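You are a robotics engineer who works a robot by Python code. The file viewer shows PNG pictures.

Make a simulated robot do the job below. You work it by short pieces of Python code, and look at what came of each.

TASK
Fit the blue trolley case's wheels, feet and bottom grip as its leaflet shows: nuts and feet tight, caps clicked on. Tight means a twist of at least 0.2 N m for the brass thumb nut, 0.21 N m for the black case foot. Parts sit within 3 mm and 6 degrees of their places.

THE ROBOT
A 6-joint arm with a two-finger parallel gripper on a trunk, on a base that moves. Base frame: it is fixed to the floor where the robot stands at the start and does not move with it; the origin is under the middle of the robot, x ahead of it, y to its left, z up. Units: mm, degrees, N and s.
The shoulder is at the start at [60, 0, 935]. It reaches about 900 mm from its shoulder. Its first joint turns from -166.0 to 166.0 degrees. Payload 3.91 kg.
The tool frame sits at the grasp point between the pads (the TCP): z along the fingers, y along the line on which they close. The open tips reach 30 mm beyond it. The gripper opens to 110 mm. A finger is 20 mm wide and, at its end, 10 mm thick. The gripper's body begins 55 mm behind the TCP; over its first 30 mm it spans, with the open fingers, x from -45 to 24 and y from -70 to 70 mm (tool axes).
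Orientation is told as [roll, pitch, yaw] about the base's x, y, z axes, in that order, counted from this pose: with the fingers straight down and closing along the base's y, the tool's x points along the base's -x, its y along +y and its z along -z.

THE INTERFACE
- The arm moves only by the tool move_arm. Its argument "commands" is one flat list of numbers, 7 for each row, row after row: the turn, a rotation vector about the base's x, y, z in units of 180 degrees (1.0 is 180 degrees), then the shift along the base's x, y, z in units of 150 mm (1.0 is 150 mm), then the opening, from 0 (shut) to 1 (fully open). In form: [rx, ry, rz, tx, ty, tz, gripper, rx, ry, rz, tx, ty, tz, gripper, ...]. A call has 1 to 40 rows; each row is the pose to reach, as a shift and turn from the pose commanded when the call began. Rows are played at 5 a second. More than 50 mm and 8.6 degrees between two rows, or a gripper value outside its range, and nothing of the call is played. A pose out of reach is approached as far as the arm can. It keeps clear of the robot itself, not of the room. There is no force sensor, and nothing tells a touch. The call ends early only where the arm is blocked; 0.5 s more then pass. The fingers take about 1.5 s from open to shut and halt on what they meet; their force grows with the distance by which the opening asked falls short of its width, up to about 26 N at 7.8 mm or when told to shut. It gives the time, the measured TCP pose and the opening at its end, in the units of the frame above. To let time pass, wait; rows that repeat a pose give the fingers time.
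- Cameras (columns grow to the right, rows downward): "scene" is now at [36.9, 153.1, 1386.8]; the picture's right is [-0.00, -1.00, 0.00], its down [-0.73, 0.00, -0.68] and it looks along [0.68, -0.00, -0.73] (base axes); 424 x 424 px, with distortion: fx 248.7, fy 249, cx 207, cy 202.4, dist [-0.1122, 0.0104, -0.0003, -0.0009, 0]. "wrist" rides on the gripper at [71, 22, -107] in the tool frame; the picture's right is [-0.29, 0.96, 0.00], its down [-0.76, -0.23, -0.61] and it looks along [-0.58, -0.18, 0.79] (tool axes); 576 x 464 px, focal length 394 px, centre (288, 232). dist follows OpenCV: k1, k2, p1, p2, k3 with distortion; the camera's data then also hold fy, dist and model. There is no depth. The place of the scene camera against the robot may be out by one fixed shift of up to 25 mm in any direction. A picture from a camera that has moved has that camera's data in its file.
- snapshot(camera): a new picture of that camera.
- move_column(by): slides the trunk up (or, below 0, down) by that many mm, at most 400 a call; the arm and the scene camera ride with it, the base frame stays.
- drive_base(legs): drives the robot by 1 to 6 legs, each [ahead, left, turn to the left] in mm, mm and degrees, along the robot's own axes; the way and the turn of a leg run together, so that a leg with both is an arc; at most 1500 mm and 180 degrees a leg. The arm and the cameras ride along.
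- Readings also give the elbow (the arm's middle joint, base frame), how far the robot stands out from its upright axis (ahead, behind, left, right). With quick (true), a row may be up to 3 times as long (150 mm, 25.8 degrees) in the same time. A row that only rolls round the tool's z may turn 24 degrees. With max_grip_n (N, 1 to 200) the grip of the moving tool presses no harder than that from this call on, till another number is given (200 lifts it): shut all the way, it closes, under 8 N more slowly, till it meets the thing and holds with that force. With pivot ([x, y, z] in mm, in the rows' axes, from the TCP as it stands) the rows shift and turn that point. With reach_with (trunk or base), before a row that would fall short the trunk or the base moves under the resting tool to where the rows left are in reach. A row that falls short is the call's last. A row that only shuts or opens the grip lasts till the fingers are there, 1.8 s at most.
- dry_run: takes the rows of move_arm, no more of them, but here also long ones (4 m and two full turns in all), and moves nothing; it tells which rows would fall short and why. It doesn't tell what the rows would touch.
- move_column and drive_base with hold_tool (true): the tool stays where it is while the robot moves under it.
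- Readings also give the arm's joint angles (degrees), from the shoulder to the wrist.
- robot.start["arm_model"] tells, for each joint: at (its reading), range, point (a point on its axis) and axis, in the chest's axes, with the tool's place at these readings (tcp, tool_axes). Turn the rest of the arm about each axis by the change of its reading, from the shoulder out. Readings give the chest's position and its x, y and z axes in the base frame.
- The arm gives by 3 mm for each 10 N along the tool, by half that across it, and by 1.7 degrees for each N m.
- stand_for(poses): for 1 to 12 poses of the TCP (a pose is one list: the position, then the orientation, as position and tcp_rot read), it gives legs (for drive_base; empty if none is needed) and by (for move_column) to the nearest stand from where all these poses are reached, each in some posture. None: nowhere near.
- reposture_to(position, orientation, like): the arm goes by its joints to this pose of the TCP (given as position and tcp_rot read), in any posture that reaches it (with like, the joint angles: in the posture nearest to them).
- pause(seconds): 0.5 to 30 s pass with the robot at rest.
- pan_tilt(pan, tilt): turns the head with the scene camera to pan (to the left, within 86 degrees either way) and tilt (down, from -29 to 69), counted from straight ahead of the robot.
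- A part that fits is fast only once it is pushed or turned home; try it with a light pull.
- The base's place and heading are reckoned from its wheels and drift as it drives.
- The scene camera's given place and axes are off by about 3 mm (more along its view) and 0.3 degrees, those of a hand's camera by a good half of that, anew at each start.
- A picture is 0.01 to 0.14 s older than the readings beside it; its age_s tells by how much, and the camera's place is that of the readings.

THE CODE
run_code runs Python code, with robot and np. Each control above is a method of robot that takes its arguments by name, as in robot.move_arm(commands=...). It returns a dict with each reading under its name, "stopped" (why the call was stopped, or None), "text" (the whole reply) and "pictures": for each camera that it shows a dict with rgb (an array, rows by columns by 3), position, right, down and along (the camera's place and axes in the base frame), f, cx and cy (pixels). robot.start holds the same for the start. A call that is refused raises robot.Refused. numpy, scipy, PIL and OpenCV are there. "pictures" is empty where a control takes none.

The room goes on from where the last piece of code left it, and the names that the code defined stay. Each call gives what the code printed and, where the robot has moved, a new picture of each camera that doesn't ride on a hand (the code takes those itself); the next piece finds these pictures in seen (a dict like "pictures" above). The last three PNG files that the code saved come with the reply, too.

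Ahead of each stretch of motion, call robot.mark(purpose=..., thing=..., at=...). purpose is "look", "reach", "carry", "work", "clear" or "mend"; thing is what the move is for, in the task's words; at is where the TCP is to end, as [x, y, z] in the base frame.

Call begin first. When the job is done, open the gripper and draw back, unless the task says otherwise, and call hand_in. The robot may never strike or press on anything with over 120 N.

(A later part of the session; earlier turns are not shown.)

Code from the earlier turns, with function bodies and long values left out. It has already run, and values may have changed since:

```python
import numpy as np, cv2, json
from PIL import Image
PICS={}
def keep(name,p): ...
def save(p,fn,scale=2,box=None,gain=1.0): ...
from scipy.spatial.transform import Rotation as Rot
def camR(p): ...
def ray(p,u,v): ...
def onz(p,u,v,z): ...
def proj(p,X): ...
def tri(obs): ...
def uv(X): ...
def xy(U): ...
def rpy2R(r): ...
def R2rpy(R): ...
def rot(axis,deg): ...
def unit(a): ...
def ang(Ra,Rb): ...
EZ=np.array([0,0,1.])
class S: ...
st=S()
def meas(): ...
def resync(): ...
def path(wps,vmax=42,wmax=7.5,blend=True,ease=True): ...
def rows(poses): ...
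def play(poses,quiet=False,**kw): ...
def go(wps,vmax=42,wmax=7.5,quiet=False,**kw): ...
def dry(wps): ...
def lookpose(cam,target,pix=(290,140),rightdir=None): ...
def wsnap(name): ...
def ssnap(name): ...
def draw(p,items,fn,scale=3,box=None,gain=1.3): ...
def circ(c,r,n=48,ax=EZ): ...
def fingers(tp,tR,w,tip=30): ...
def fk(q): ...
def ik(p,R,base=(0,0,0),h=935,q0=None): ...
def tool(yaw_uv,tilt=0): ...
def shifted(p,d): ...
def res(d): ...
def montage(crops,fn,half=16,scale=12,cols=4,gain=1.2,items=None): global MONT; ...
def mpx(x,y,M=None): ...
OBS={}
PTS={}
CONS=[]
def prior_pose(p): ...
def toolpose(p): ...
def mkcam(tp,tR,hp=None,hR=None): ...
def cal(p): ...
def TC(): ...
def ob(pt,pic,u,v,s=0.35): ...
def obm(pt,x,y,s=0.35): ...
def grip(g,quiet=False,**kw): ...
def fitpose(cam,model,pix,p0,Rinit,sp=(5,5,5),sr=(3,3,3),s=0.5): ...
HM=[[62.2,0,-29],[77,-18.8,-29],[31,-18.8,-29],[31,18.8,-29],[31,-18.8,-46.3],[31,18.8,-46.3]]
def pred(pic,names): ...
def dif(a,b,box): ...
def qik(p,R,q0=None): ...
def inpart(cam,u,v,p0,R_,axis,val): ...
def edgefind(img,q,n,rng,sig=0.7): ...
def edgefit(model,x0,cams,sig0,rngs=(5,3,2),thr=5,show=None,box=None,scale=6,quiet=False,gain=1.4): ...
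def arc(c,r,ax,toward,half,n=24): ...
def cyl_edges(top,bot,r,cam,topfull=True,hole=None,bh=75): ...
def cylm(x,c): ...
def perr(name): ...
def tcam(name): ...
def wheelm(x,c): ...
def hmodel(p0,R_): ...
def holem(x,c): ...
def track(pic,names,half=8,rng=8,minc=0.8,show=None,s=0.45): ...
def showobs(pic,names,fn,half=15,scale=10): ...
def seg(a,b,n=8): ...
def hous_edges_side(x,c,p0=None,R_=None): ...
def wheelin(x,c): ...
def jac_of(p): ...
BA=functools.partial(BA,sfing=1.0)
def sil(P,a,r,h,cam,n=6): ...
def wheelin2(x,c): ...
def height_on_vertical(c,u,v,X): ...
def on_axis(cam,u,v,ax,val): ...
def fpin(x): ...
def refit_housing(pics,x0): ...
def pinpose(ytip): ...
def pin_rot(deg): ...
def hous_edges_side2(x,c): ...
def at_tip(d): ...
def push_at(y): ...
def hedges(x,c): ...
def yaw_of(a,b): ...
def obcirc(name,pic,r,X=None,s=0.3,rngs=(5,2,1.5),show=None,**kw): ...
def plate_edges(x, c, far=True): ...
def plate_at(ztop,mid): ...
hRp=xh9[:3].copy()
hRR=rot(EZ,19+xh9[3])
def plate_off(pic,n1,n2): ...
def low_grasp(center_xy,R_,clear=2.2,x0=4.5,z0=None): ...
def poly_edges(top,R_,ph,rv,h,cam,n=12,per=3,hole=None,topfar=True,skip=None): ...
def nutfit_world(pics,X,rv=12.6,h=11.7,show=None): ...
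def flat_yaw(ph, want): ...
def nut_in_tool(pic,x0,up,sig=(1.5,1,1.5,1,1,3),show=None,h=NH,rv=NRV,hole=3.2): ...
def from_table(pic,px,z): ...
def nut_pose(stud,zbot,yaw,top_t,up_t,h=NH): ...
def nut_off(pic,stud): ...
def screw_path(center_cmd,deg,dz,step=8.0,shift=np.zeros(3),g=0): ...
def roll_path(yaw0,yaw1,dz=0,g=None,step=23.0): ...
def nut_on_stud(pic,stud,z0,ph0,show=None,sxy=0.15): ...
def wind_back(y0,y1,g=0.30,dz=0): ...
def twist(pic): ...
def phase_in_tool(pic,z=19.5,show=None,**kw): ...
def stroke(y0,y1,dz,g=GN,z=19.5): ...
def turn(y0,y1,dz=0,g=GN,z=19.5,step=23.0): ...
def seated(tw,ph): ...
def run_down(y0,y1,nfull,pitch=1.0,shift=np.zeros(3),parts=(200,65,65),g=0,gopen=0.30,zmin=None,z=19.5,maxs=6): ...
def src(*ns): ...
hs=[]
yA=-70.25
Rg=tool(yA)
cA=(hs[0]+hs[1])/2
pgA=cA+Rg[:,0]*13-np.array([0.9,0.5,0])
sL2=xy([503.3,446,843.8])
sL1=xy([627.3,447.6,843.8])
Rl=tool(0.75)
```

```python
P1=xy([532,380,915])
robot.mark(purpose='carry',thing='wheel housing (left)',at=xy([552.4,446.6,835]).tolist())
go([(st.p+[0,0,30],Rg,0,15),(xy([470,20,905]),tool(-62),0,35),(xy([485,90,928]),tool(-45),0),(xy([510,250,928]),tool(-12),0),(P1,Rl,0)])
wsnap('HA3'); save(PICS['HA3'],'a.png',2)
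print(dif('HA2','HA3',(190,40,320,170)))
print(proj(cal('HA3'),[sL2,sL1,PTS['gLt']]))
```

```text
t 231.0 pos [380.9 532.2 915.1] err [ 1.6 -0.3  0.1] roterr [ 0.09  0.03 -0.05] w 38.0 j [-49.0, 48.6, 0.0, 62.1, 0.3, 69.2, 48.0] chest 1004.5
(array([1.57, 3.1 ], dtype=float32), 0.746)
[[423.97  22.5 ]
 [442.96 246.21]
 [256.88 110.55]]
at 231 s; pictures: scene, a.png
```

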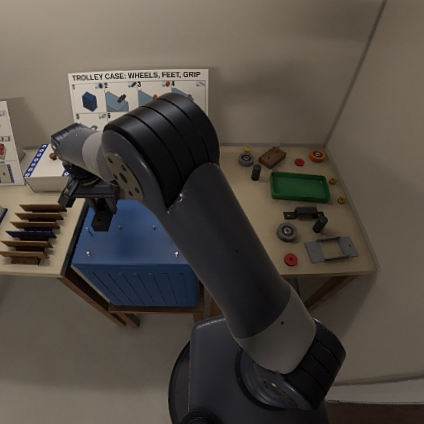

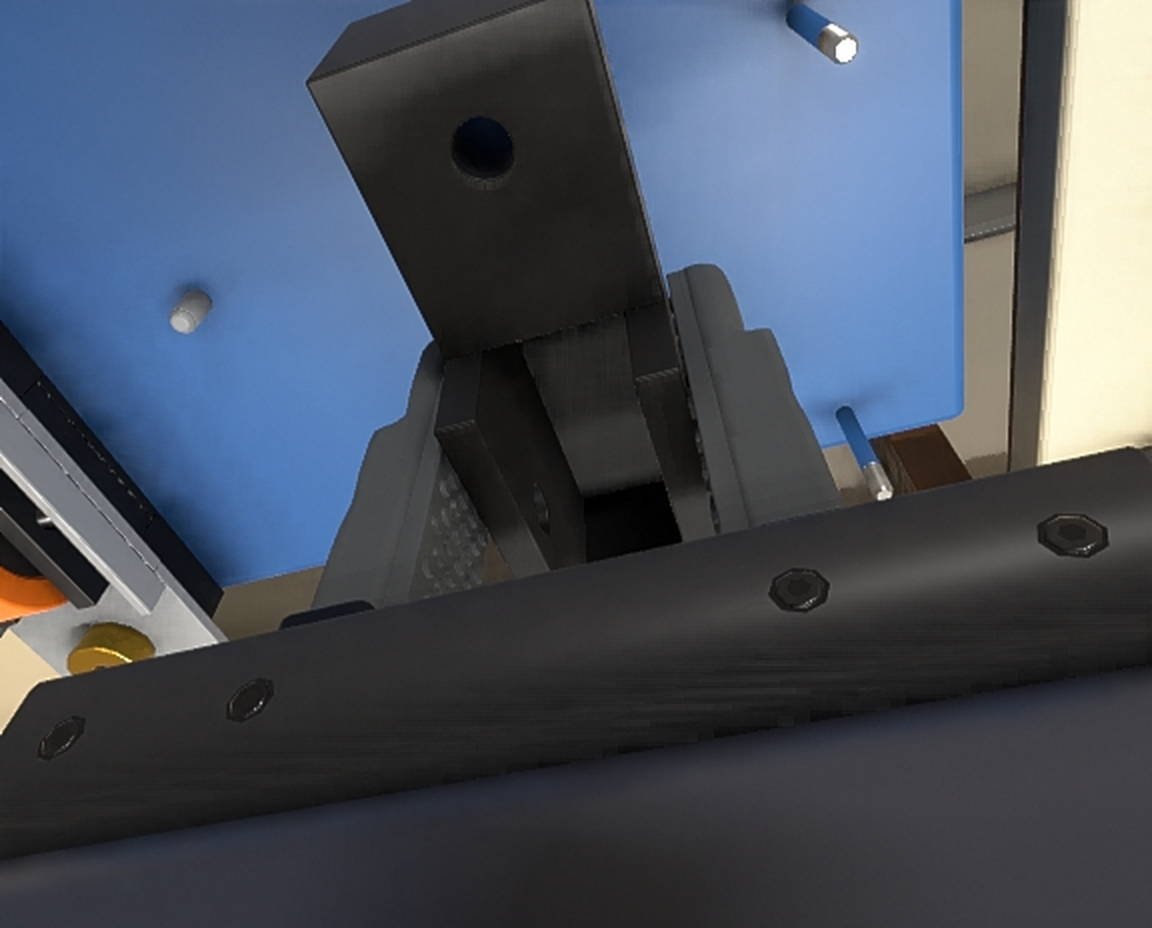

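```python
ssnap('s5')
PTS['sL2t']=sL2; PTS['sL1t']=sL1
montage([('HA3',424,22),('HA3',443,246),('HA3',95,157),('HA3',241,74),('HA3',154,41),('HA3',222,178),('HA3',332,150),('HA3',219,213),('HA3',338,186),('HA3',237,211),('HA3',421,206),('HA3',398,8)],'a.png',half=14,scale=12,cols=4,gain=1.5)
Image.fromarray(np.hstack([PICS[n]['rgb'][:330,120:420] for n in('H3','H4','H5','HA2','HA3')])).save('b.png')
```

```text
at 231 s; pictures: a.png, b.png
```

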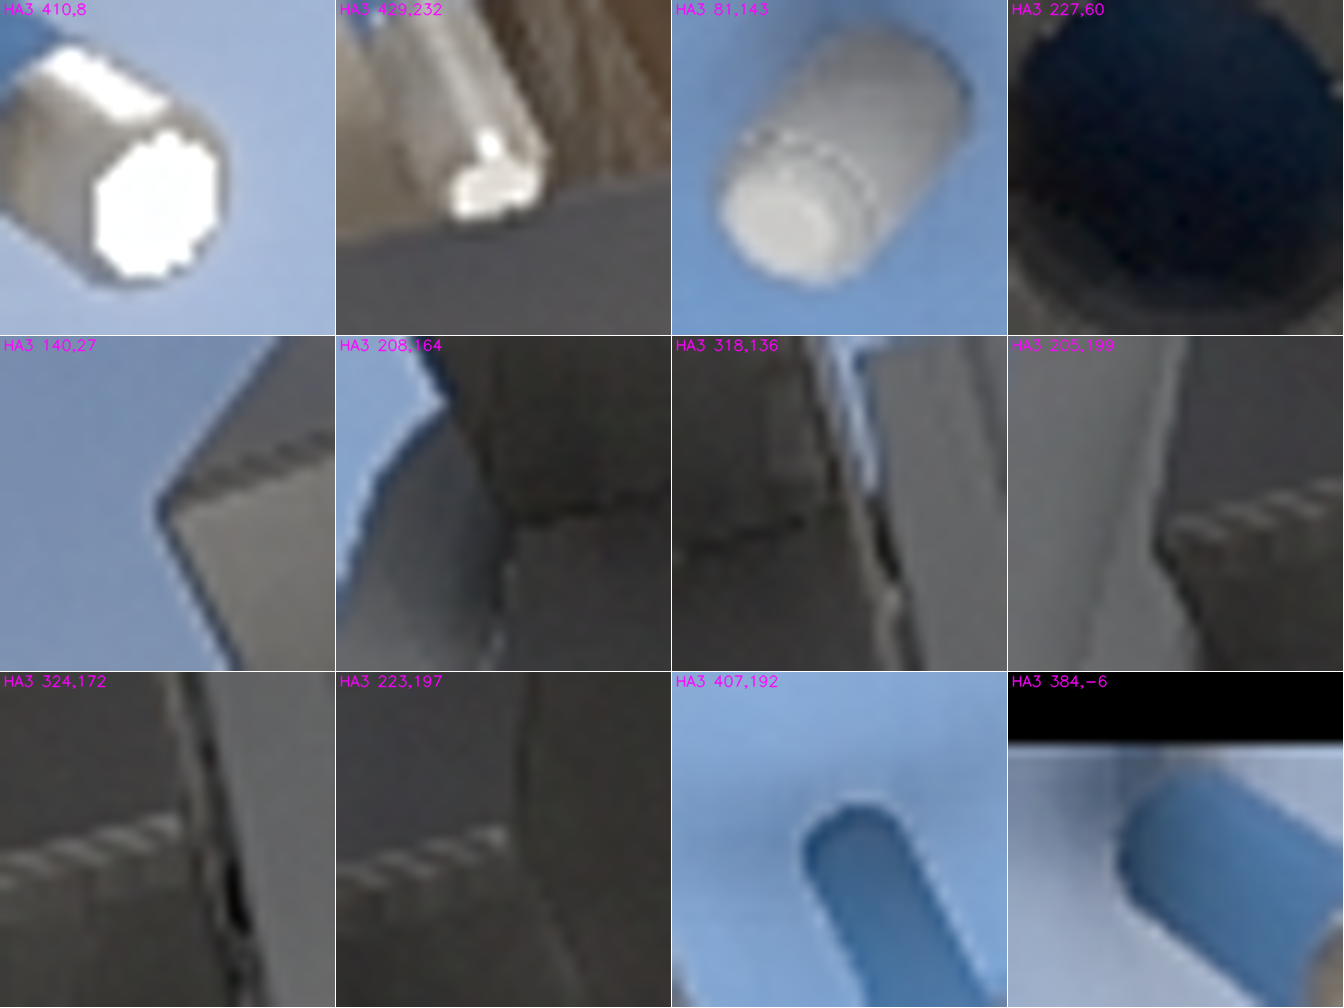

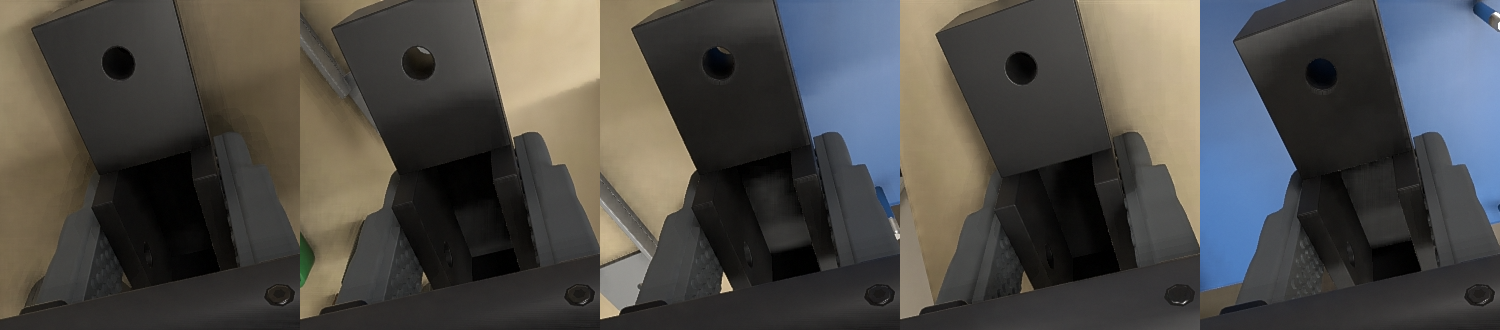

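```python
obm('sL2t',157,207); obm('sL1t',497,195,0.6); obm('gRt',788,228)
pix=[(227+(1008+178-1008)/12,60+155/12),mpx(160,512)[1:],mpx(515,528)[1:],mpx(850,507)[1:],mpx(1160,535)[1:],mpx(185,822)[1:]]
hp_,hR_=fitpose(TC(),HM,pix,np.array([-13,0,35.]),np.eye(3),sp=(5,0.5,5),sr=(0.7,6,0.7))
def hin(x,c):
    R_=rot([0,0,1],x[5])@rot([0,1,0],x[4])@rot([1,0,0],x[3]); p0=x[:3]
    E=[([76.6,-18.8,-29],[76.6,10,-29],12),([76.6,-18.8,-29],[34,-18.8,-29],14),([72,18.8,-29],[40,18.8,-29],10),([76.6,-18.8,-29],[76.6,-18.8,-3],8),([30.8,-18.8,-46],[30.8,-12.2,-46],4),([30.8,18.8,-46],[30.8,12.2,-46],4),([30.8,-18.8,-46],[5,-18.8,-46],8),([30.8,12.2,-46],[5,12.2,-46],8),([30.8,-12.2,-46],[5,-12.2,-46],8),([30.8,-12,-29],[30.8,12,-29],8)]
    return [p0+seg(np.array(a),np.array(b),n)@R_.T for a,b,n in E]+[arc(p0+R_@[62.05,0,-29],4.4,R_[:,2],[100,0,0],174,28)]
e=np.degrees(Rot.from_matrix(hR_).as_rotvec())
xh=edgefit(hin,np.r_[hp_,e],[tcam('HA3')],[3,0.5,3,0.7,5,0.7],rngs=(3,2,1.5),thr=3,show='a.png',gain=1.8)
xh2=edgefit(hin,[-13,0,35,0,0,0],[tcam('HA2')],[3,0.5,3,0.7,5,0.7],rngs=(4,2,1.5),thr=3)
xh3=edgefit(hin,[-12,0,35,0,0,0],[tcam('H5')],[3,0.5,3,0.7,5,0.7],rngs=(4,2,1.5),thr=3)
CONS.append(lambda D:[(D['sL2t'][2]-D['sR2t'][2])/0.2,(D['sL1t'][2]-D['sR1t'][2])/0.2,(np.linalg.norm(D['sL1t']-D['sL2t'])-np.linalg.norm(D['sR1t']-D['sR2t']))/0.2])
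BA(only=['s','g','f'])
```

```text
fit [-11.45   0.1   38.43] [-0.15  6.52  0.34] sd [0.35 0.29 0.4  0.31 0.51 0.19] res [ 0.2  1.7 -0.9 -0.7  0.   0.2  0.2  0.8  0.1 -1.3  0.4 -0.7]
edgefit [-12.05   0.09  37.32  -0.46   5.34   0.34] n 111 med 0.31 inl 0.84
edgefit [-13.6    0.85  34.16  -1.27   0.48   0.15] n 111 med 0.27 inl 0.86
edgefit [-12.26   0.51  33.52  -0.83   0.09   0.09] n 106 med 0.31 inl 0.82
HE [ 2.34 -0.42 -2.08  0.03 -0.    0.03] f -0.0 dq [-0. -0. -0.  0. -0.  0.] fing [-0.21  0.72 -0.73] chi2 183.6 px 0.16 tool px 0.9 pose rms [0.45 0.4  0.38 0.01 0.02 0.02]
  sR2t [506.89 175.91 843.95] [0.13 0.16 0.23]
  sR1t [630.92 177.47 843.8 ] [0.14 0.18 0.24]
  gRt [529.87 259.11 814.44] [0.14 0.18 0.26]
  gLt [528.78 363.09 814.41] [0.24 0.36 0.28]
  fRt [442.7  185.09 815.6 ] [0.19 0.15 0.25]
  sR2b [506.63 176.15 800.06] [0.88 0.45 2.88]
  grip_c [ 582.06 -284.43  784.71] [0.37 1.14 1.42]
  sL2t [503.63 445.34 843.94] [0.36 0.46 0.31]
  sL1t [627.71 446.91 843.84] [0.44 0.54 0.31]
at 231 s; pictures: a.png
```

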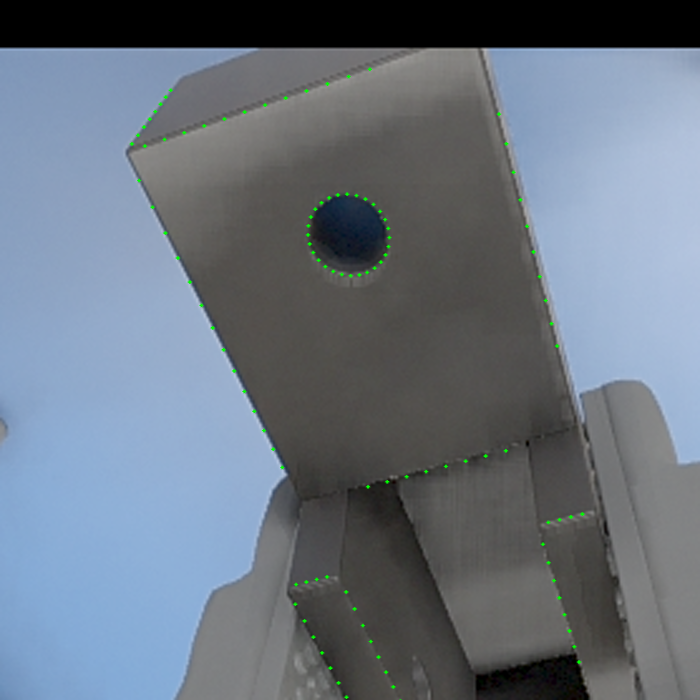

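```python
wsnap('HA4'); print(dif('HA3','HA4',(150,20,330,200)),dif('HA3','HA4',(200,170,340,280)))
montage([('HA2',241,68),('HA2',156,34),('HA2',222,178),('HA2',332,148),('HA4',241,74),('HA4',154,41),('HA4',222,178),('HA4',332,150),('HA2',225,207),('HA2',328,181),('HA2',270,255),('HA2',293,258),('HA4',228,212),('HA4',328,187),('HA4',270,252),('HA4',293,250)],'a.png',half=21,scale=8,cols=4,gain=2.0)
```

```text
(array([ 0.  , -0.01], dtype=float32), 1.0) (array([-0.,  0.], dtype=float32), 1.0)
at 231 s; pictures: a.png
```

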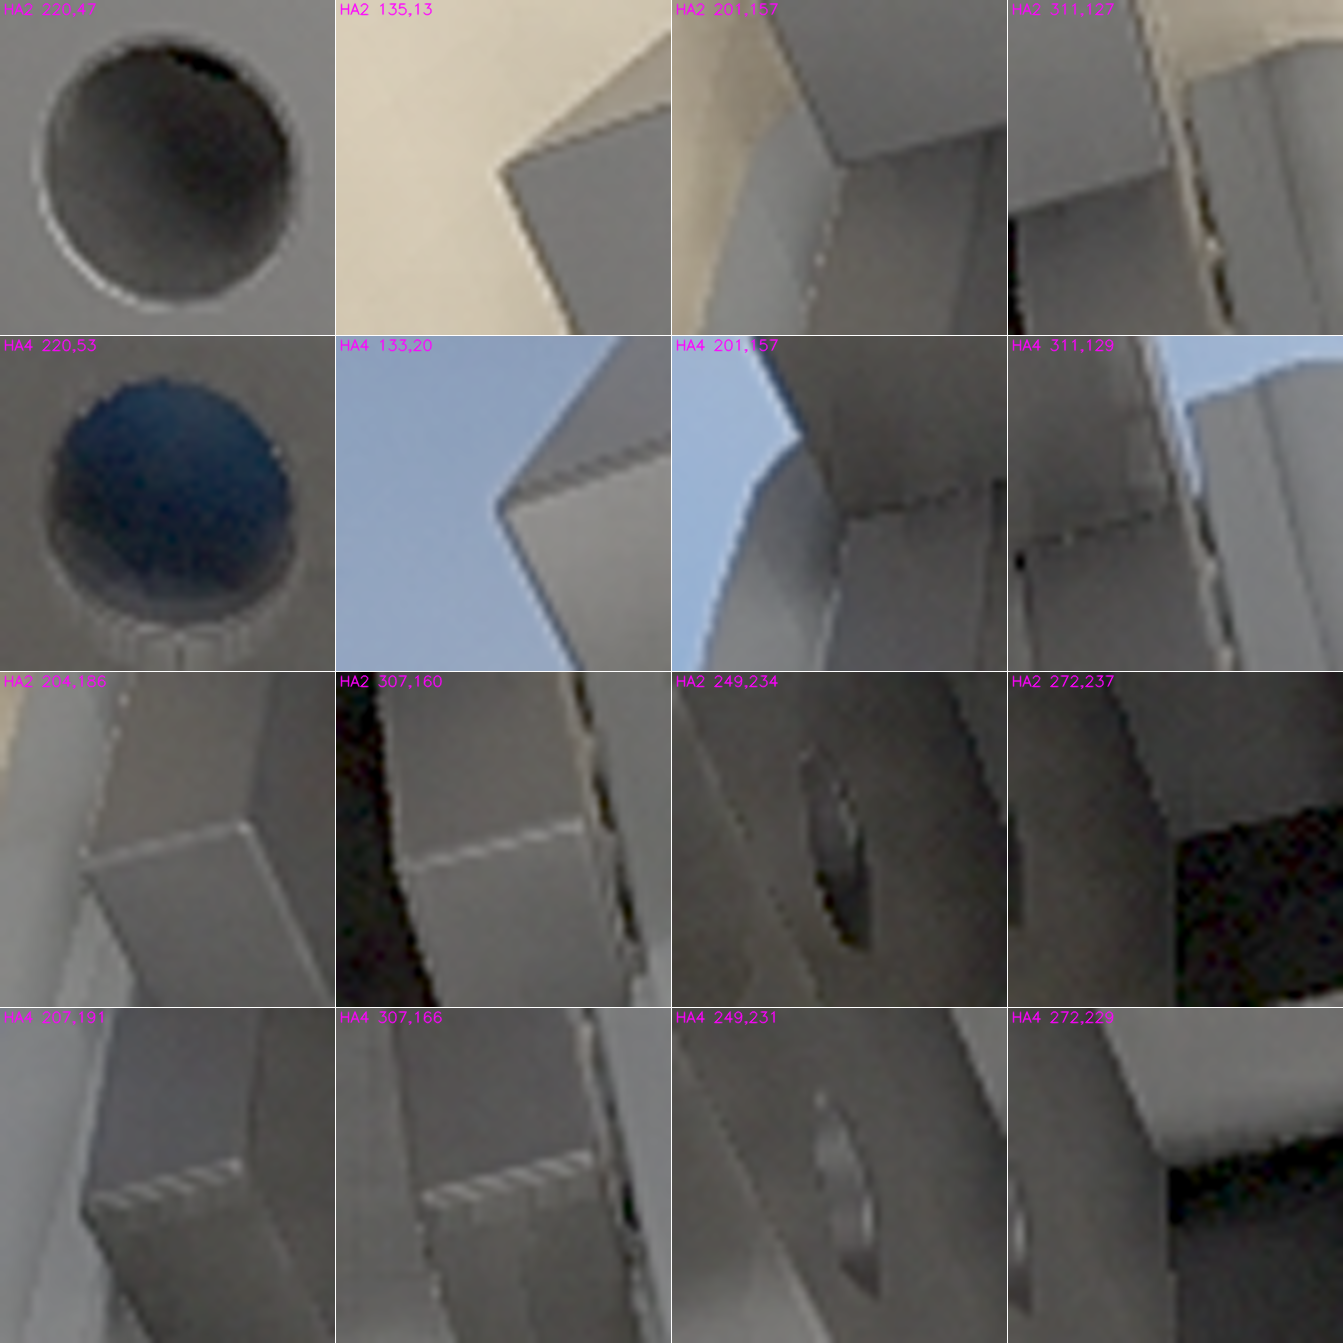

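```python
A=[(168,172),(505,176),(843,164),(1168,168),(85,868),(245,826),(405,870),(585,822),(838,850),(1175,842)]
B=[(170,502),(498,508),(845,521),(1176,510),(85,1203),(243,1162),(422,1198),(596,1156),(845,1195),(1167,1168)]
A=[mpx(*a)[1:] for a in A]; B=[mpx(*b)[1:] for b in B]
M=np.array([[62.05,0,-29.2],[76.6,-18.8,-29.2],[30.8,-18.8,-29.2],[30.8,18.8,-29.2],[30.8,-18.8,-46.2],[30.8,-12.2,-46.2],[30.8,12.2,-46.2],[30.8,18.8,-46.2],[0,-12.2,-36.2]])
p2,R2=fitpose(TC(),M,A[:9],np.array([-13,0,35.]),np.eye(3),sp=(5,0.5,0.4),sr=(0.3,0.3,0.7))
# points on the part, corrected so that they match HA2 exactly
Mc=[]
for m,a in zip(M,A):
    o,d=ray(TC(),*a); X=p2+R2@m; Mc.append(R2.T@(o+d*((X-o)@d)-p2))
Xp=R2.T@(on_axis(TC(),*A[9],1,p2[1]-12.2)-p2); print(Xp); Mc.append(Xp)
p4,R4=fitpose(TC(),Mc,B,p2,R2,sp=(5,0.4,5),sr=(0.3,6,0.3),s=0.35)
print(np.degrees(Rot.from_matrix(R4).as_rotvec()))
```

```text
fit [-13.68   0.16  35.05] [-0.25  0.86  0.28] sd [0.16 0.2  0.21 0.21 0.2  0.13] res [ 0.6  0.6 -1.2  0.1 -0.4  2.3  1.8  2.3 -0.2 -1.3  0.5 -1.3 -0.3 -1.1 -0.  -0.9 -0.6 -0.2]
[-31.25 -12.03  -4.31]
fit [-11.83   0.12  37.21] [ 0.13  4.54 -0.03] sd [0.11 0.11 0.14 0.13 0.12 0.07] res [-0.2  0.2  0.4 -0.1  0.4 -0.8 -0.5 -0.9 -0.3  0.4 -0.2  0.4 -0.2  0.6  0.3 -0.   0.4 -0.2 -0.1  0.4]
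[-0.1   5.4   0.26]
at 231 s; pictures: none, as the robot has not moved
```

```python
print(on_axis(TC(),*A[0],2,35.1-29.25), perr('HA2'), uv(perr('H8')),uv(perr('H7')))
tp,tR=toolpose(PICS['HA2']); print('table centre in tool',tR.T@(cA-tp))
RH=rot([0,1,0],4.8)@rot([0,0,1],0.1); pH=p4+[0.3,0,0]
cL=(PTS['sL1t']+PTS['sL2t'])/2; yL=yaw_of(PTS['sL2t'],PTS['sL1t']); print(uv(cL),yL)
RL=tool(yL)@RH.T
def hpose(zb): return np.r_[cL[:2],zb]-RL@pH
e=perr('HA3'); print(e,uv(hpose(850)),qik(hpose(850),RL))
go([(hpose(866)-e+xy([0,-12,0]),RL,0,30),(hpose(851)-e,RL,0,15)])
wsnap('HA5'); save(PICS['HA5'],'a.png',2); print(dif('HA4','HA5',(200,170,340,280)))
```

```text
[47.91  0.06  5.85] [ 0.62  1.31 -0.22] [ 0.58  0.64 -0.02] [ 0.86 -0.42  0.35]
table centre in tool [-13.78  -0.33   5.61]
[565.67 446.13 843.89] 0.7233500466870741
[ 0.13 -0.03 -0.04] [551.07 445.8  886.12] (array([-53.,  59.,  48.,  -4.,  70.,  53.]), np.float64(0.0), 614)
t 232.4 pos [376.6 602.5 886.9] err [ 0.83  1.55 -0.25] roterr [ 0.21  0.29 -0.1 ] w 38.0 j [-52.8, 58.8, 0.0, 48.0, -3.7, 70.1, 53.1] chest 1004.5
(array([-0.16, -0.51], dtype=float32), 0.972)
at 232 s; pictures: scene, a.png
```

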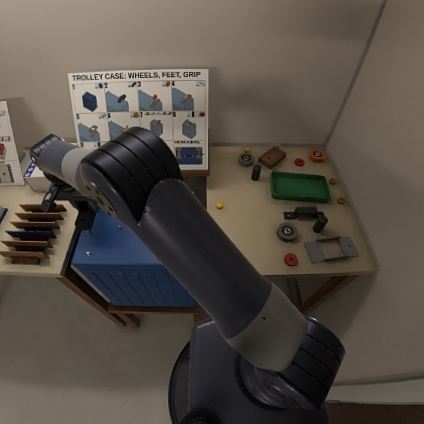

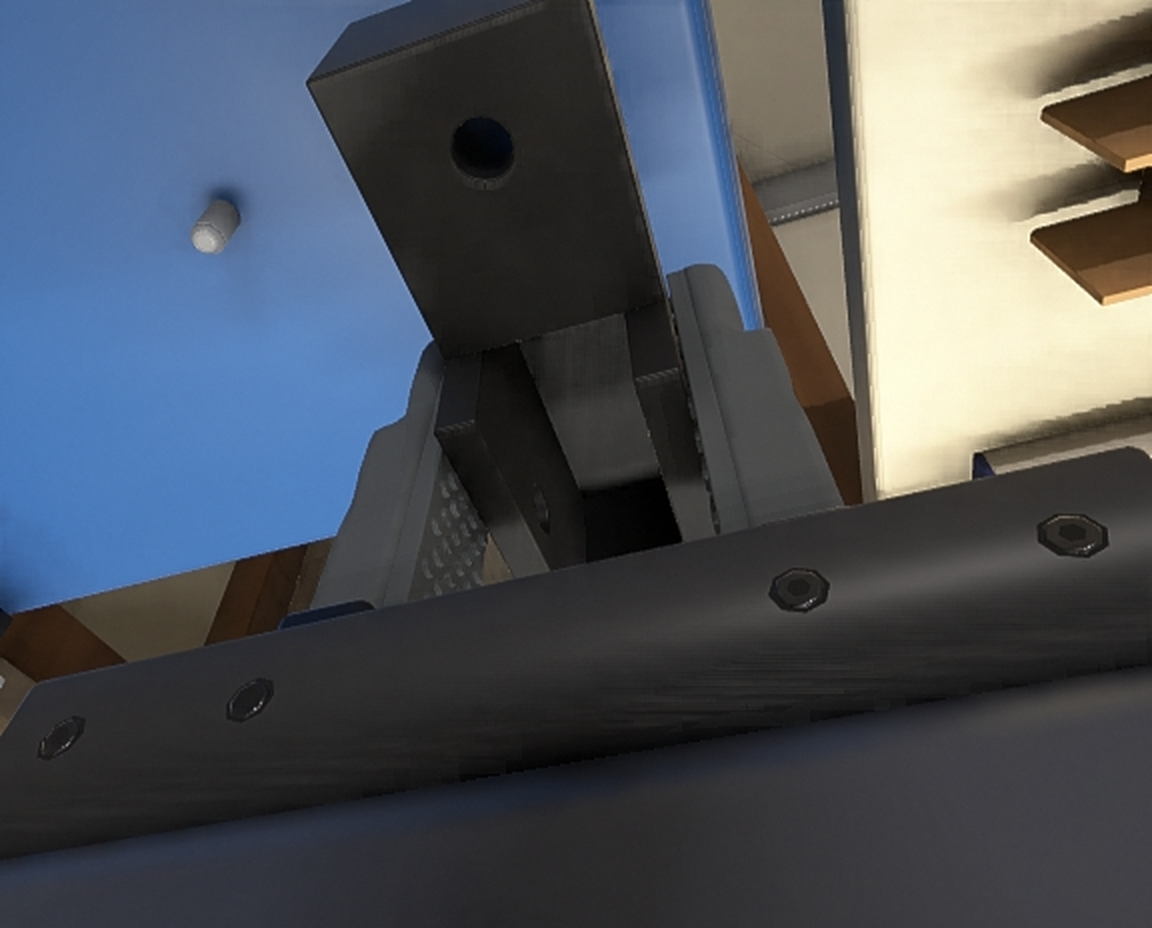

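```python
print(OBS['gLt'].keys(),OBS['gRt'].keys())
obcirc('gLt','HA5',2.6,rngs=(4,2,1.5),show='a.png')
BA(only=['sL','g'])
def hoff(pic):
    tp,tR=toolpose(PICS[pic]); o=[uv(tp+tR@(pH+RH@[x,0,0])-PTS[n]) for n,x in(('sL2t',62.05),('sL1t',-62.05))]; print(o); return (o[0]+o[1])/2
pH=p4.copy(); o=hoff('HA5'); print(perr('HA5'))
montage([('HA4',290,245),('HA5',290,245),('HA4',228,212),('HA5',228,212),('HA4',154,41),('HA5',154,41)],'b.png',half=21,scale=8,cols=2,gain=2.0)
```

```text
dict_keys(['C2', 'W4', 'W5', 'N3', 'N23']) dict_keys(['C3', 'C2', 'H6', 'H8', 'H7', 'W7', 'W8', 'A7', 'A9', 'P3', 'P4', 'P5', 'N13', 'N15', 'N16', 'N23', 'HA3'])
  circ gLt HA5 r 2.64 dpx [ 1.3  -0.69]
HE [ 2.35 -0.42 -2.13  0.02 -0.    0.03] f -0.0 dq [-0. -0. -0.  0. -0.  0.] fing [-0.21  0.73 -0.74] chi2 184.5 px 0.16 tool px 0.9 pose rms [0.44 0.4  0.38 0.01 0.02 0.02]
  gRt [529.87 259.17 814.36] [0.14 0.17 0.25]
  gLt [528.77 363.31 814.31] [0.22 0.29 0.26]
  grip_c [ 582.05 -284.42  784.71] [0.37 1.14 1.42]
  sL2t [503.61 445.44 843.91] [0.36 0.45 0.31]
  sL1t [627.74 447.02 843.81] [0.43 0.53 0.31]
[array([1.75, 0.61, 7.16]), array([1.72, 0.31, 6.92])]
[ 1.45  0.87 -0.12]
at 232 s; pictures: a.png, b.png
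```

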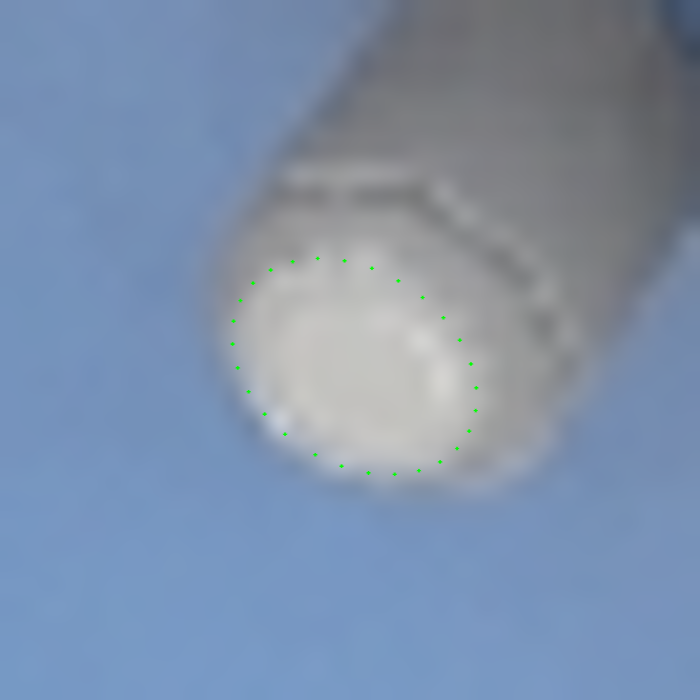

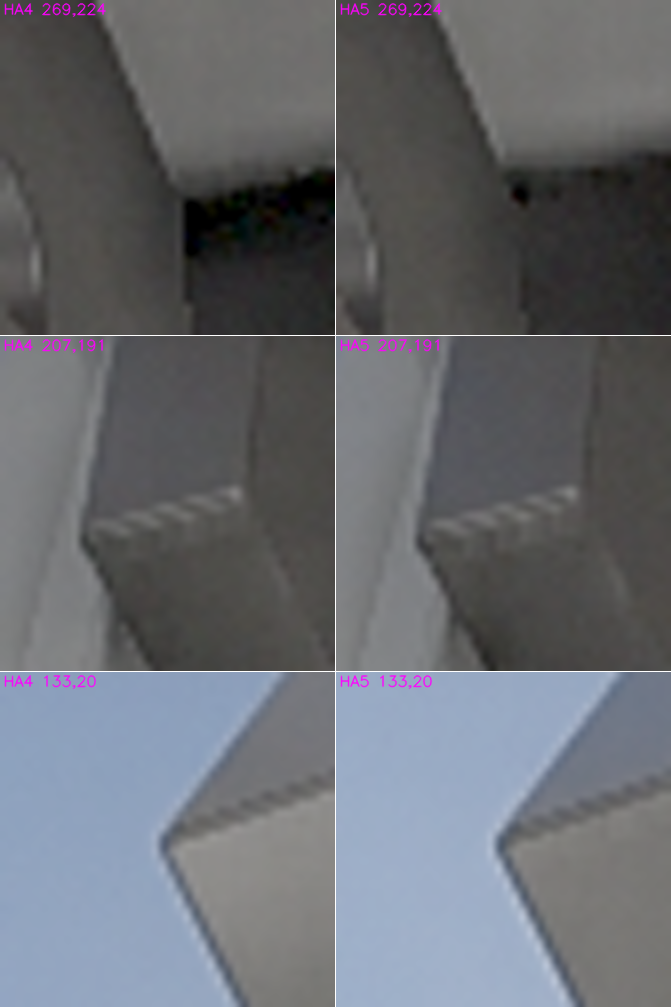

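```python
p4b,R4b=fitpose(TC(),Mc[:9],B[:9],p2,R2,sp=(5,0.4,5),sr=(0.3,6,0.3),s=0.35)
pH=p4b; RH=rot([0,1,0],np.degrees(Rot.from_matrix(R4b@R2.T).as_rotvec())[1]+0.3)@rot([0,0,1],0.1)
o=hoff('HA5')
pc=st.p-xy([o[0],o[1],0])
go([(pc+[0,0,-3],RL,0,6),(pc+[0,0,-17],RL,0,5)])
wsnap('HA6'); save(PICS['HA6'],'a.png',2); print(dif('HA5','HA6',(200,170,280,240)),dif('HA5','HA6',(200,50,280,100)))
```

```text
fit [-12.04   0.08  36.96] [ 0.21  4.21 -0.04] sd [0.16 0.16 0.18 0.17 0.21 0.1 ] res [-0.2  0.1  0.6 -0.2  0.3 -0.6 -0.5 -0.8 -0.4  0.4 -0.2  0.4 -0.3  0.5  0.3 -0.2  0.3  0.2]
[array([1.94, 0.57, 7.11]), array([1.9 , 0.26, 7.51])]
t 233.8 pos [375.9 600.6 870.6] err [1.81 0.67 0.45] roterr [ 0.21  0.29 -0.2 ] w 38.0 j [-52.9, 59.8, 0.0, 49.2, -3.7, 67.8, 53.4] chest 1004.5
(array([ 0.02, -0.05], dtype=float32), 0.999) (array([-0.16,  0.16], dtype=float32), 0.982)
at 234 s; pictures: scene, a.png
```

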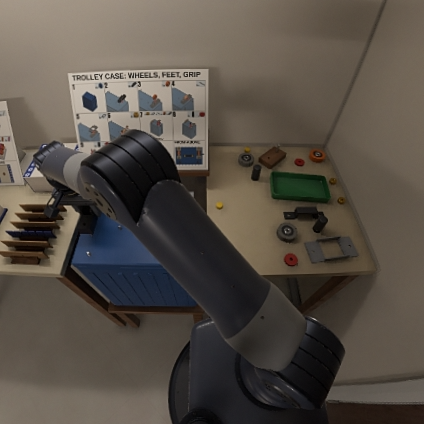

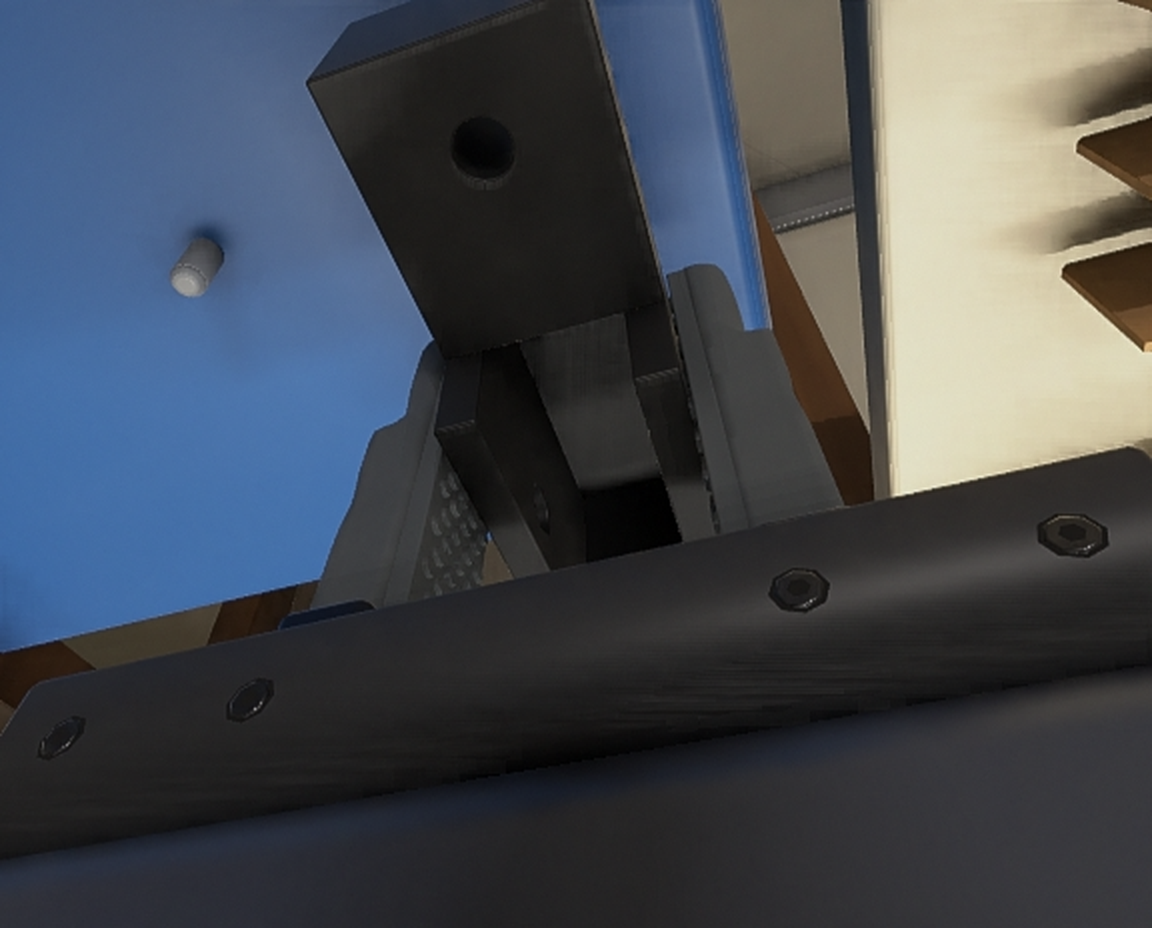

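```python
o=hoff('HA6')
go([(st.p+[0,0,-28],RL,0,10),(st.p+[0,0,-34.2],RL,0,4)])
wsnap('HA7'); save(PICS['HA7'],'a.png',2); print(dif('HA6','HA7',(200,170,280,240))); hoff('HA7')
```

```text
[array([ -0.53,  -0.34, -10.27]), array([-0.56, -0.83, -9.91])]
t 235.3 pos [374.8 600.3 837.5] err [0.71 0.37 1.55] roterr [ 0.25  0.19 -0.3 ] w 38.0 j [-52.9, 62.4, 0.0, 50.3, -3.9, 64.2, 53.7] chest 1004.5
(array([-0.03, -0.35], dtype=float32), 0.95)
[array([ -0.98,  -0.19, -43.48]), array([ -1.01,  -0.83, -42.97])]
at 235 s; pictures: scene, a.png
```

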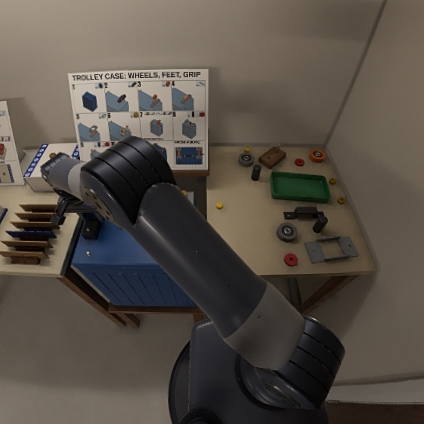

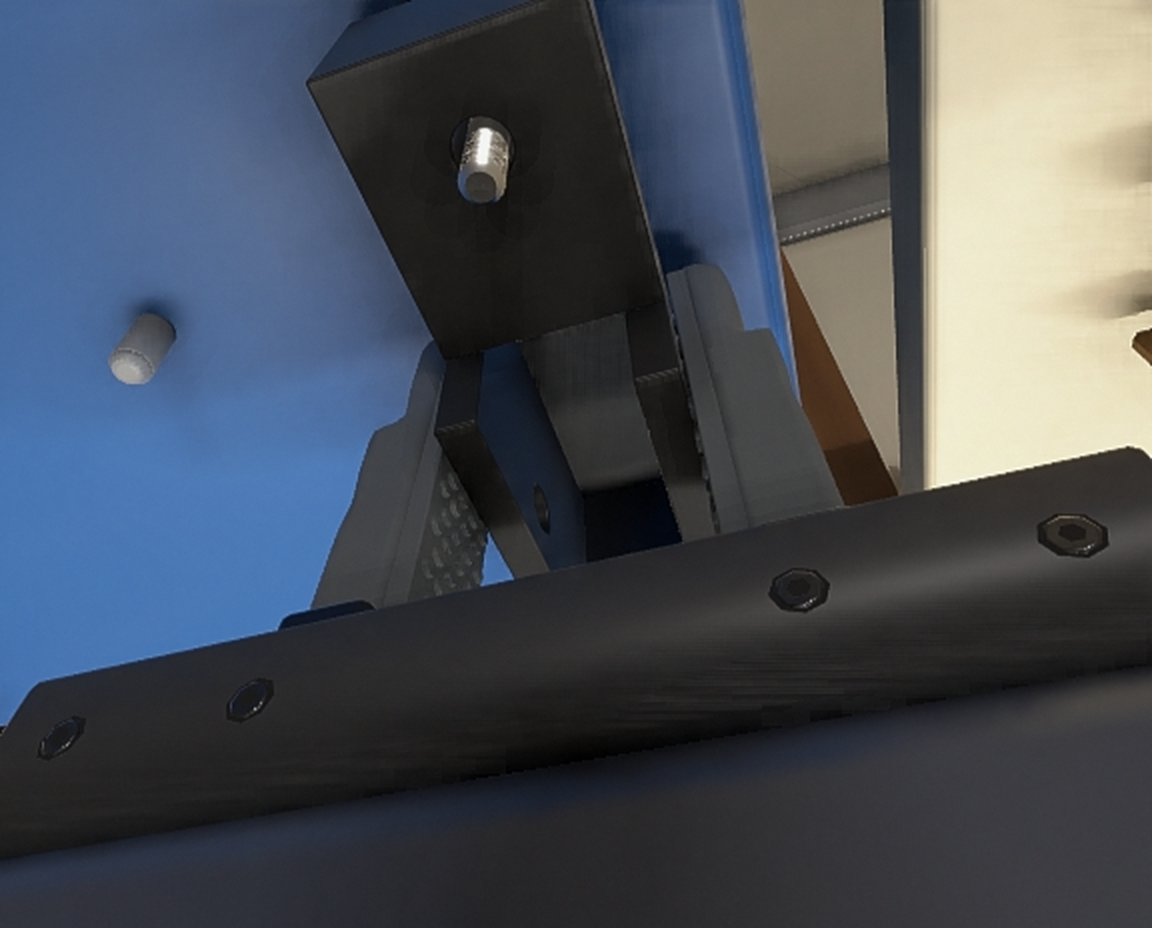

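```python
obcirc('gLt','HA7',2.6,rngs=(4,2,1.5))
pl=xy([545,425,915])
robot.mark(purpose='clear',thing='wheel housing (left)',at=pl.tolist())
grip(0.55,quiet=True)
go([(st.p+[0,0,50],Rl,0.58,25),(pl,Rl,0.67)])
wsnap('HA8'); save(PICS['HA8'],'a.png',2)
w2=PTS['or2'].copy(); w2[2]=790.8
for yw in(-25,-35,-45,-55):
    for tl in(30,35,40):
        R_=tool(yw,tl); p_=w2-R_[:,2]*25
        body=[uv(p_+R_@[x,y,-55]) for x in(-45,24) for y in(-70,70)]
        print(yw,tl,qik(p_,R_),'body vmin',round(min(b[1] for b in body)),'umax',round(max(b[0] for b in body)))
```

```text
circ gLt HA7 r 2.77 dpx [-2.25 -2.22]
t 237.4 pos [379.4 580.  917.4] err [2.46 0.72 2.4 ] roterr [ 0.22 -0.03 -0.05] w 73.5 j [-50.8, 55.2, 0.0, 49.4, 0.0, 75.0, 50.0] chest 1004.4
-25 30 (array([22., 76., 32., -2., 42.,  4.]), np.float64(0.0), 657) body vmin -400 umax 907
-25 35 (array([22., 74., 39., -3., 33.,  5.]), np.float64(0.0), 641) body vmin -397 umax 899
-25 40 (array([22., 72., 44., -5., 23.,  6.]), np.float64(0.0), 625) body vmin -394 umax 892
-35 30 (array([ 21.,  77.,  30., -10.,  44.,  20.]), np.float64(0.0), 660) body vmin -394 umax 917
-35 35 (array([ 20.,  74.,  37., -15.,  35.,  24.]), np.float64(0.0), 644) body vmin -390 umax 911
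-35 40 (array([ 20.,  73.,  43., -22.,  27.,  31.]), np.float64(0.0), 629) body vmin -385 umax 904
-45 30 (array([ 19.,  78.,  27., -17.,  49.,  34.]), np.float64(0.0), 667) body vmin -386 umax 927
-45 35 (array([ 18.,  76.,  34., -23.,  41.,  41.]), np.float64(0.0), 652) body vmin -380 umax 921
-45 40 (array([ 18.,  74.,  39., -32.,  34.,  49.]), np.float64(0.0), 639) body vmin -375 umax 915
-55 30 (array([ 17.,  81.,  21., -22.,  55.,  46.]), np.float64(0.0), 678) body vmin -377 umax 935
-55 35 (array([ 17.,  79.,  28., -29.,  48.,  53.]), np.float64(0.0), 664) body vmin -370 umax 930
-55 40 (array([ 16.,  77.,  34., -37.,  42.,  61.]), np.float64(0.0), 653) body vmin -364 umax 926
at 237 s; pictures: scene, a.png
```

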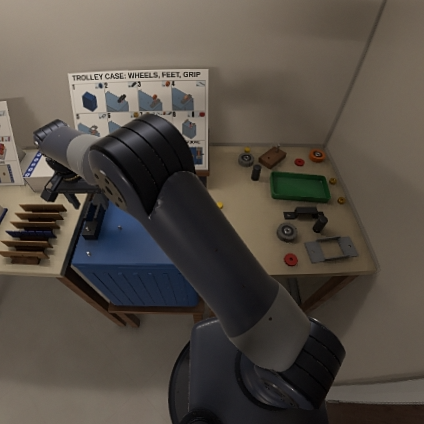

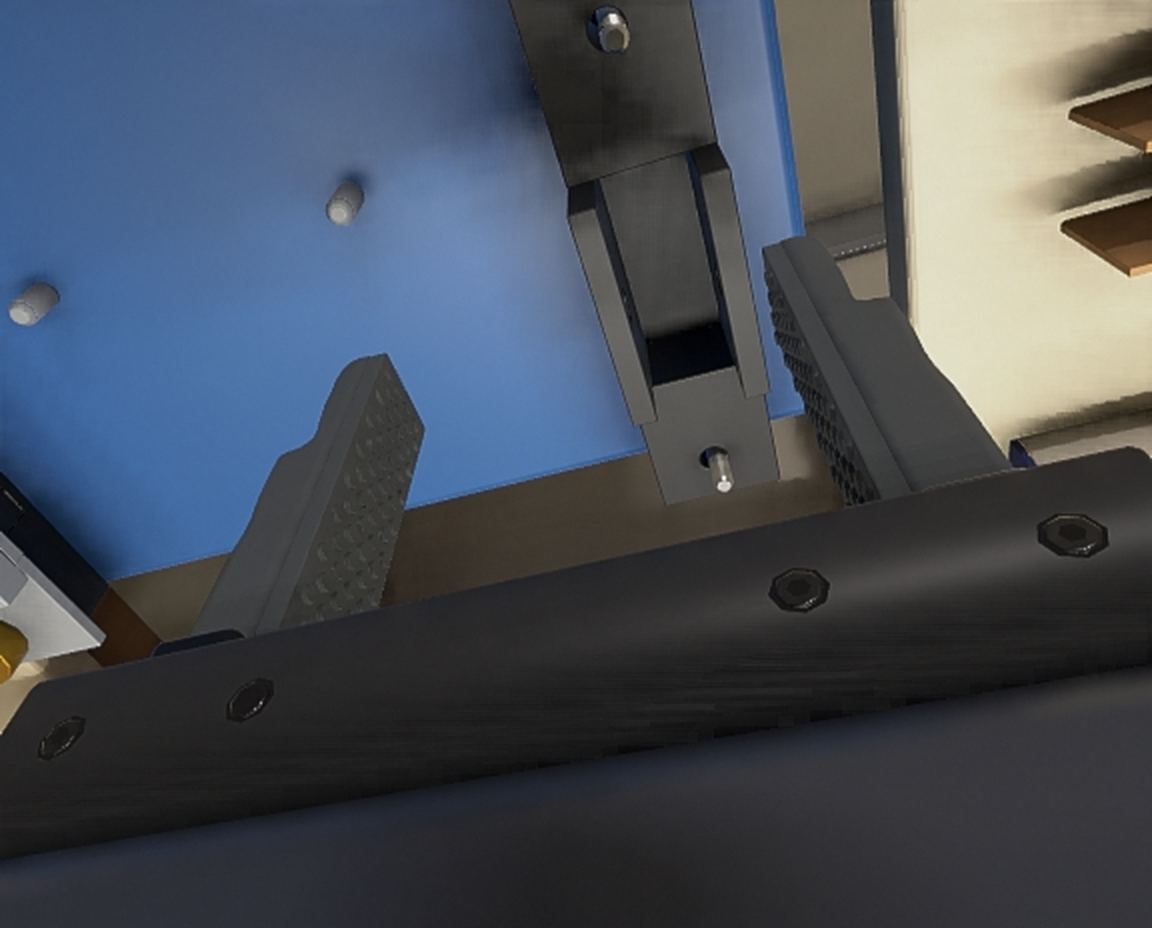

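```python
c=cal('HA8')
cr=pred('HA8',['sL2t','sL1t','gLt','gRt'])+pred('HA7',['sL2t','gLt'])+pred('HA6',['gLt'])+pred('HA5',['gLt'])
montage(cr,'a.png',half=14,scale=12,cols=4,gain=1.5)
print(perr('HA8'),PICS['HA8']['tp']-PICS['HA8']['cp'])
```

```text
[1.84 0.39 1.63] [2.46 0.72 2.4 ]
at 237 s; pictures: a.png
```

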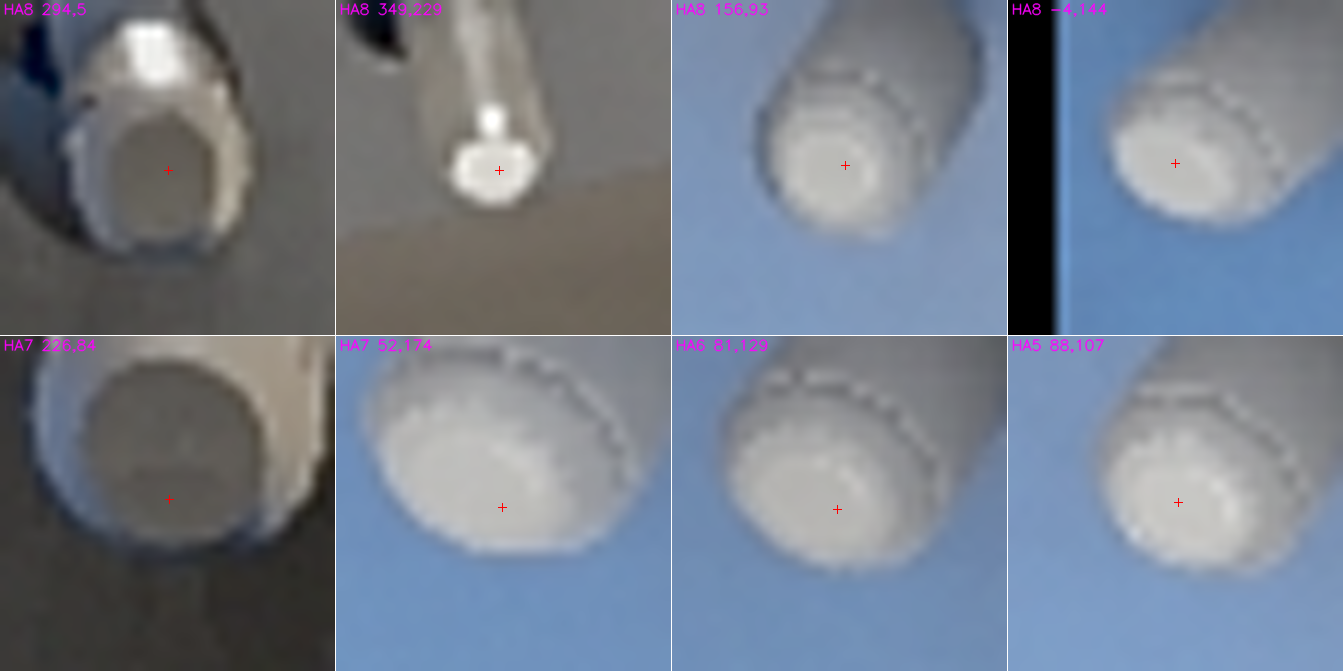

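```python
obm('sL2t',161,178); obm('sL1t',493,173); obm('gLt',829,171,0.45); obm('gRt',1177,170,0.5); obm('sL2t',174,453); obm('gLt',470,487,0.7); obm('gLt',814,500,0.6); obm('gLt',1178,505,0.5)
BA(only=['sL','g'])
cL=(PTS['sL1t']+PTS['sL2t'])/2; yL=yaw_of(PTS['sL2t'],PTS['sL1t']); print(uv(cL),yL)
def htop(x,c):
    R_=rot(EZ,19+x[3]); p0=x[:3]
    E=[([-29,-18.8,46],[29,-18.8,46],14),([-29,-12.2,46],[29,-12.2,46],12),([-29,12.2,46],[29,12.2,46],12),([-29,18.8,46],[29,18.8,46],12),([-30.8,-12,29.2],[-30.8,12,29.2],6),([30.8,-12,29.2],[30.8,12,29.2],6),([76.6,-18,29.2],[76.6,18,29.2],8),([-68,-18.8,29.2],[-34,-18.8,29.2],10),([-68,18.8,29.2],[-34,18.8,29.2],10),([76,-18.8,29.2],[56,-18.8,29.2],6),([76,18.8,29.2],[56,18.8,29.2],6),([30.8,-18.8,46],[30.8,-12.2,46],3),([30.8,18.8,46],[30.8,12.2,46],3),([-30.8,-18.8,46],[-30.8,-12.2,46],3),([-30.8,18.8,46],[-30.8,12.2,46],3)]
    return [p0+seg(np.array(a),np.array(b),n)@R_.T for a,b,n in E]
xL=edgefit(htop,[cL[0],cL[1],800.4,yL],[cal('HA8')],[2,2,0.2,1],rngs=(4,2,1.5),thr=3,show='a.png',gain=1.6); print(uv(xL[:3]),uv(xL[:3]-cL))
print(uv(hRp),hRR)
for n in ['W1','W2','W3','W4','W5','W6','W7','W8','A1','A2','A3','A4','A5','A6','A7','A8','A9']: print(n,uv(PICS[n]['cp']),PICS[n]['gw'],np.degrees(np.arccos(-PICS[n]['cR'][2,2])).round(1))
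```

```text
HE [ 2.31 -0.4  -2.11  0.04  0.01  0.02] f -0.0 dq [-0. -0.  0. -0. -0.  0.] fing [-0.21  0.72 -0.76] chi2 193.1 px 0.16 tool px 0.88 pose rms [0.45 0.4  0.36 0.01 0.02 0.02]
  gRt [529.85 259.14 814.4 ] [0.13 0.16 0.24]
  gLt [528.62 362.94 814.42] [0.18 0.21 0.25]
  grip_c [ 582.06 -284.47  784.72] [0.37 1.14 1.42]
  sL2t [503.55 445.6  843.85] [0.23 0.25 0.3 ]
  sL1t [627.65 447.09 843.84] [0.31 0.32 0.3 ]
[565.6  446.35 843.84] 0.6876999478931096
edgefit [389.38 605.05 801.09   0.84] n 112 med 0.37 inl 0.84
[565.15 445.32 801.09] [ -0.45  -1.03 -42.75]
[569.39 177.63 800.97] [[ 0.94 -0.34  0.  ]
 [ 0.34  0.94  0.  ]
 [ 0.    0.    1.  ]]
W1 [ 590. -215.  950.] 88.0 6.0
W2 [ 571.   -294.    864.81] 77.6 30.0
W3 [ 570.36 -326.72  811.89] 58.8 30.0
W4 [571. 135. 905.] 58.8 60.0
W5 [570.75 154.82 890.93] 58.8 60.0
W6 [569.75 154.52 864.93] 58.8 60.0
W7 [569.75 154.52 864.93] 65.0 60.0
W8 [570.29 115.55 902.43] 65.0 60.0
A1 [ 765. -130.  930.] 38.7 12.0
A2 [ 815.66 -131.15  895.35] 29.3 30.0
A3 [ 835.17 -132.67  854.76] 7.1 30.0
A4 [ 835.17 -132.67  894.76] 7.1 30.0
A5 [570.06  78.01 845.08] 7.1 60.3
A6 [569.83 100.76 843.4 ] 7.1 61.9
A7 [569.51 124.76 843.7 ] 7.1 61.9
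A8 [567.03 119.96 846.59] 0.0 61.9
A9 [567.36  94.96 858.59] 16.0 61.9
at 237 s; pictures: a.png
```

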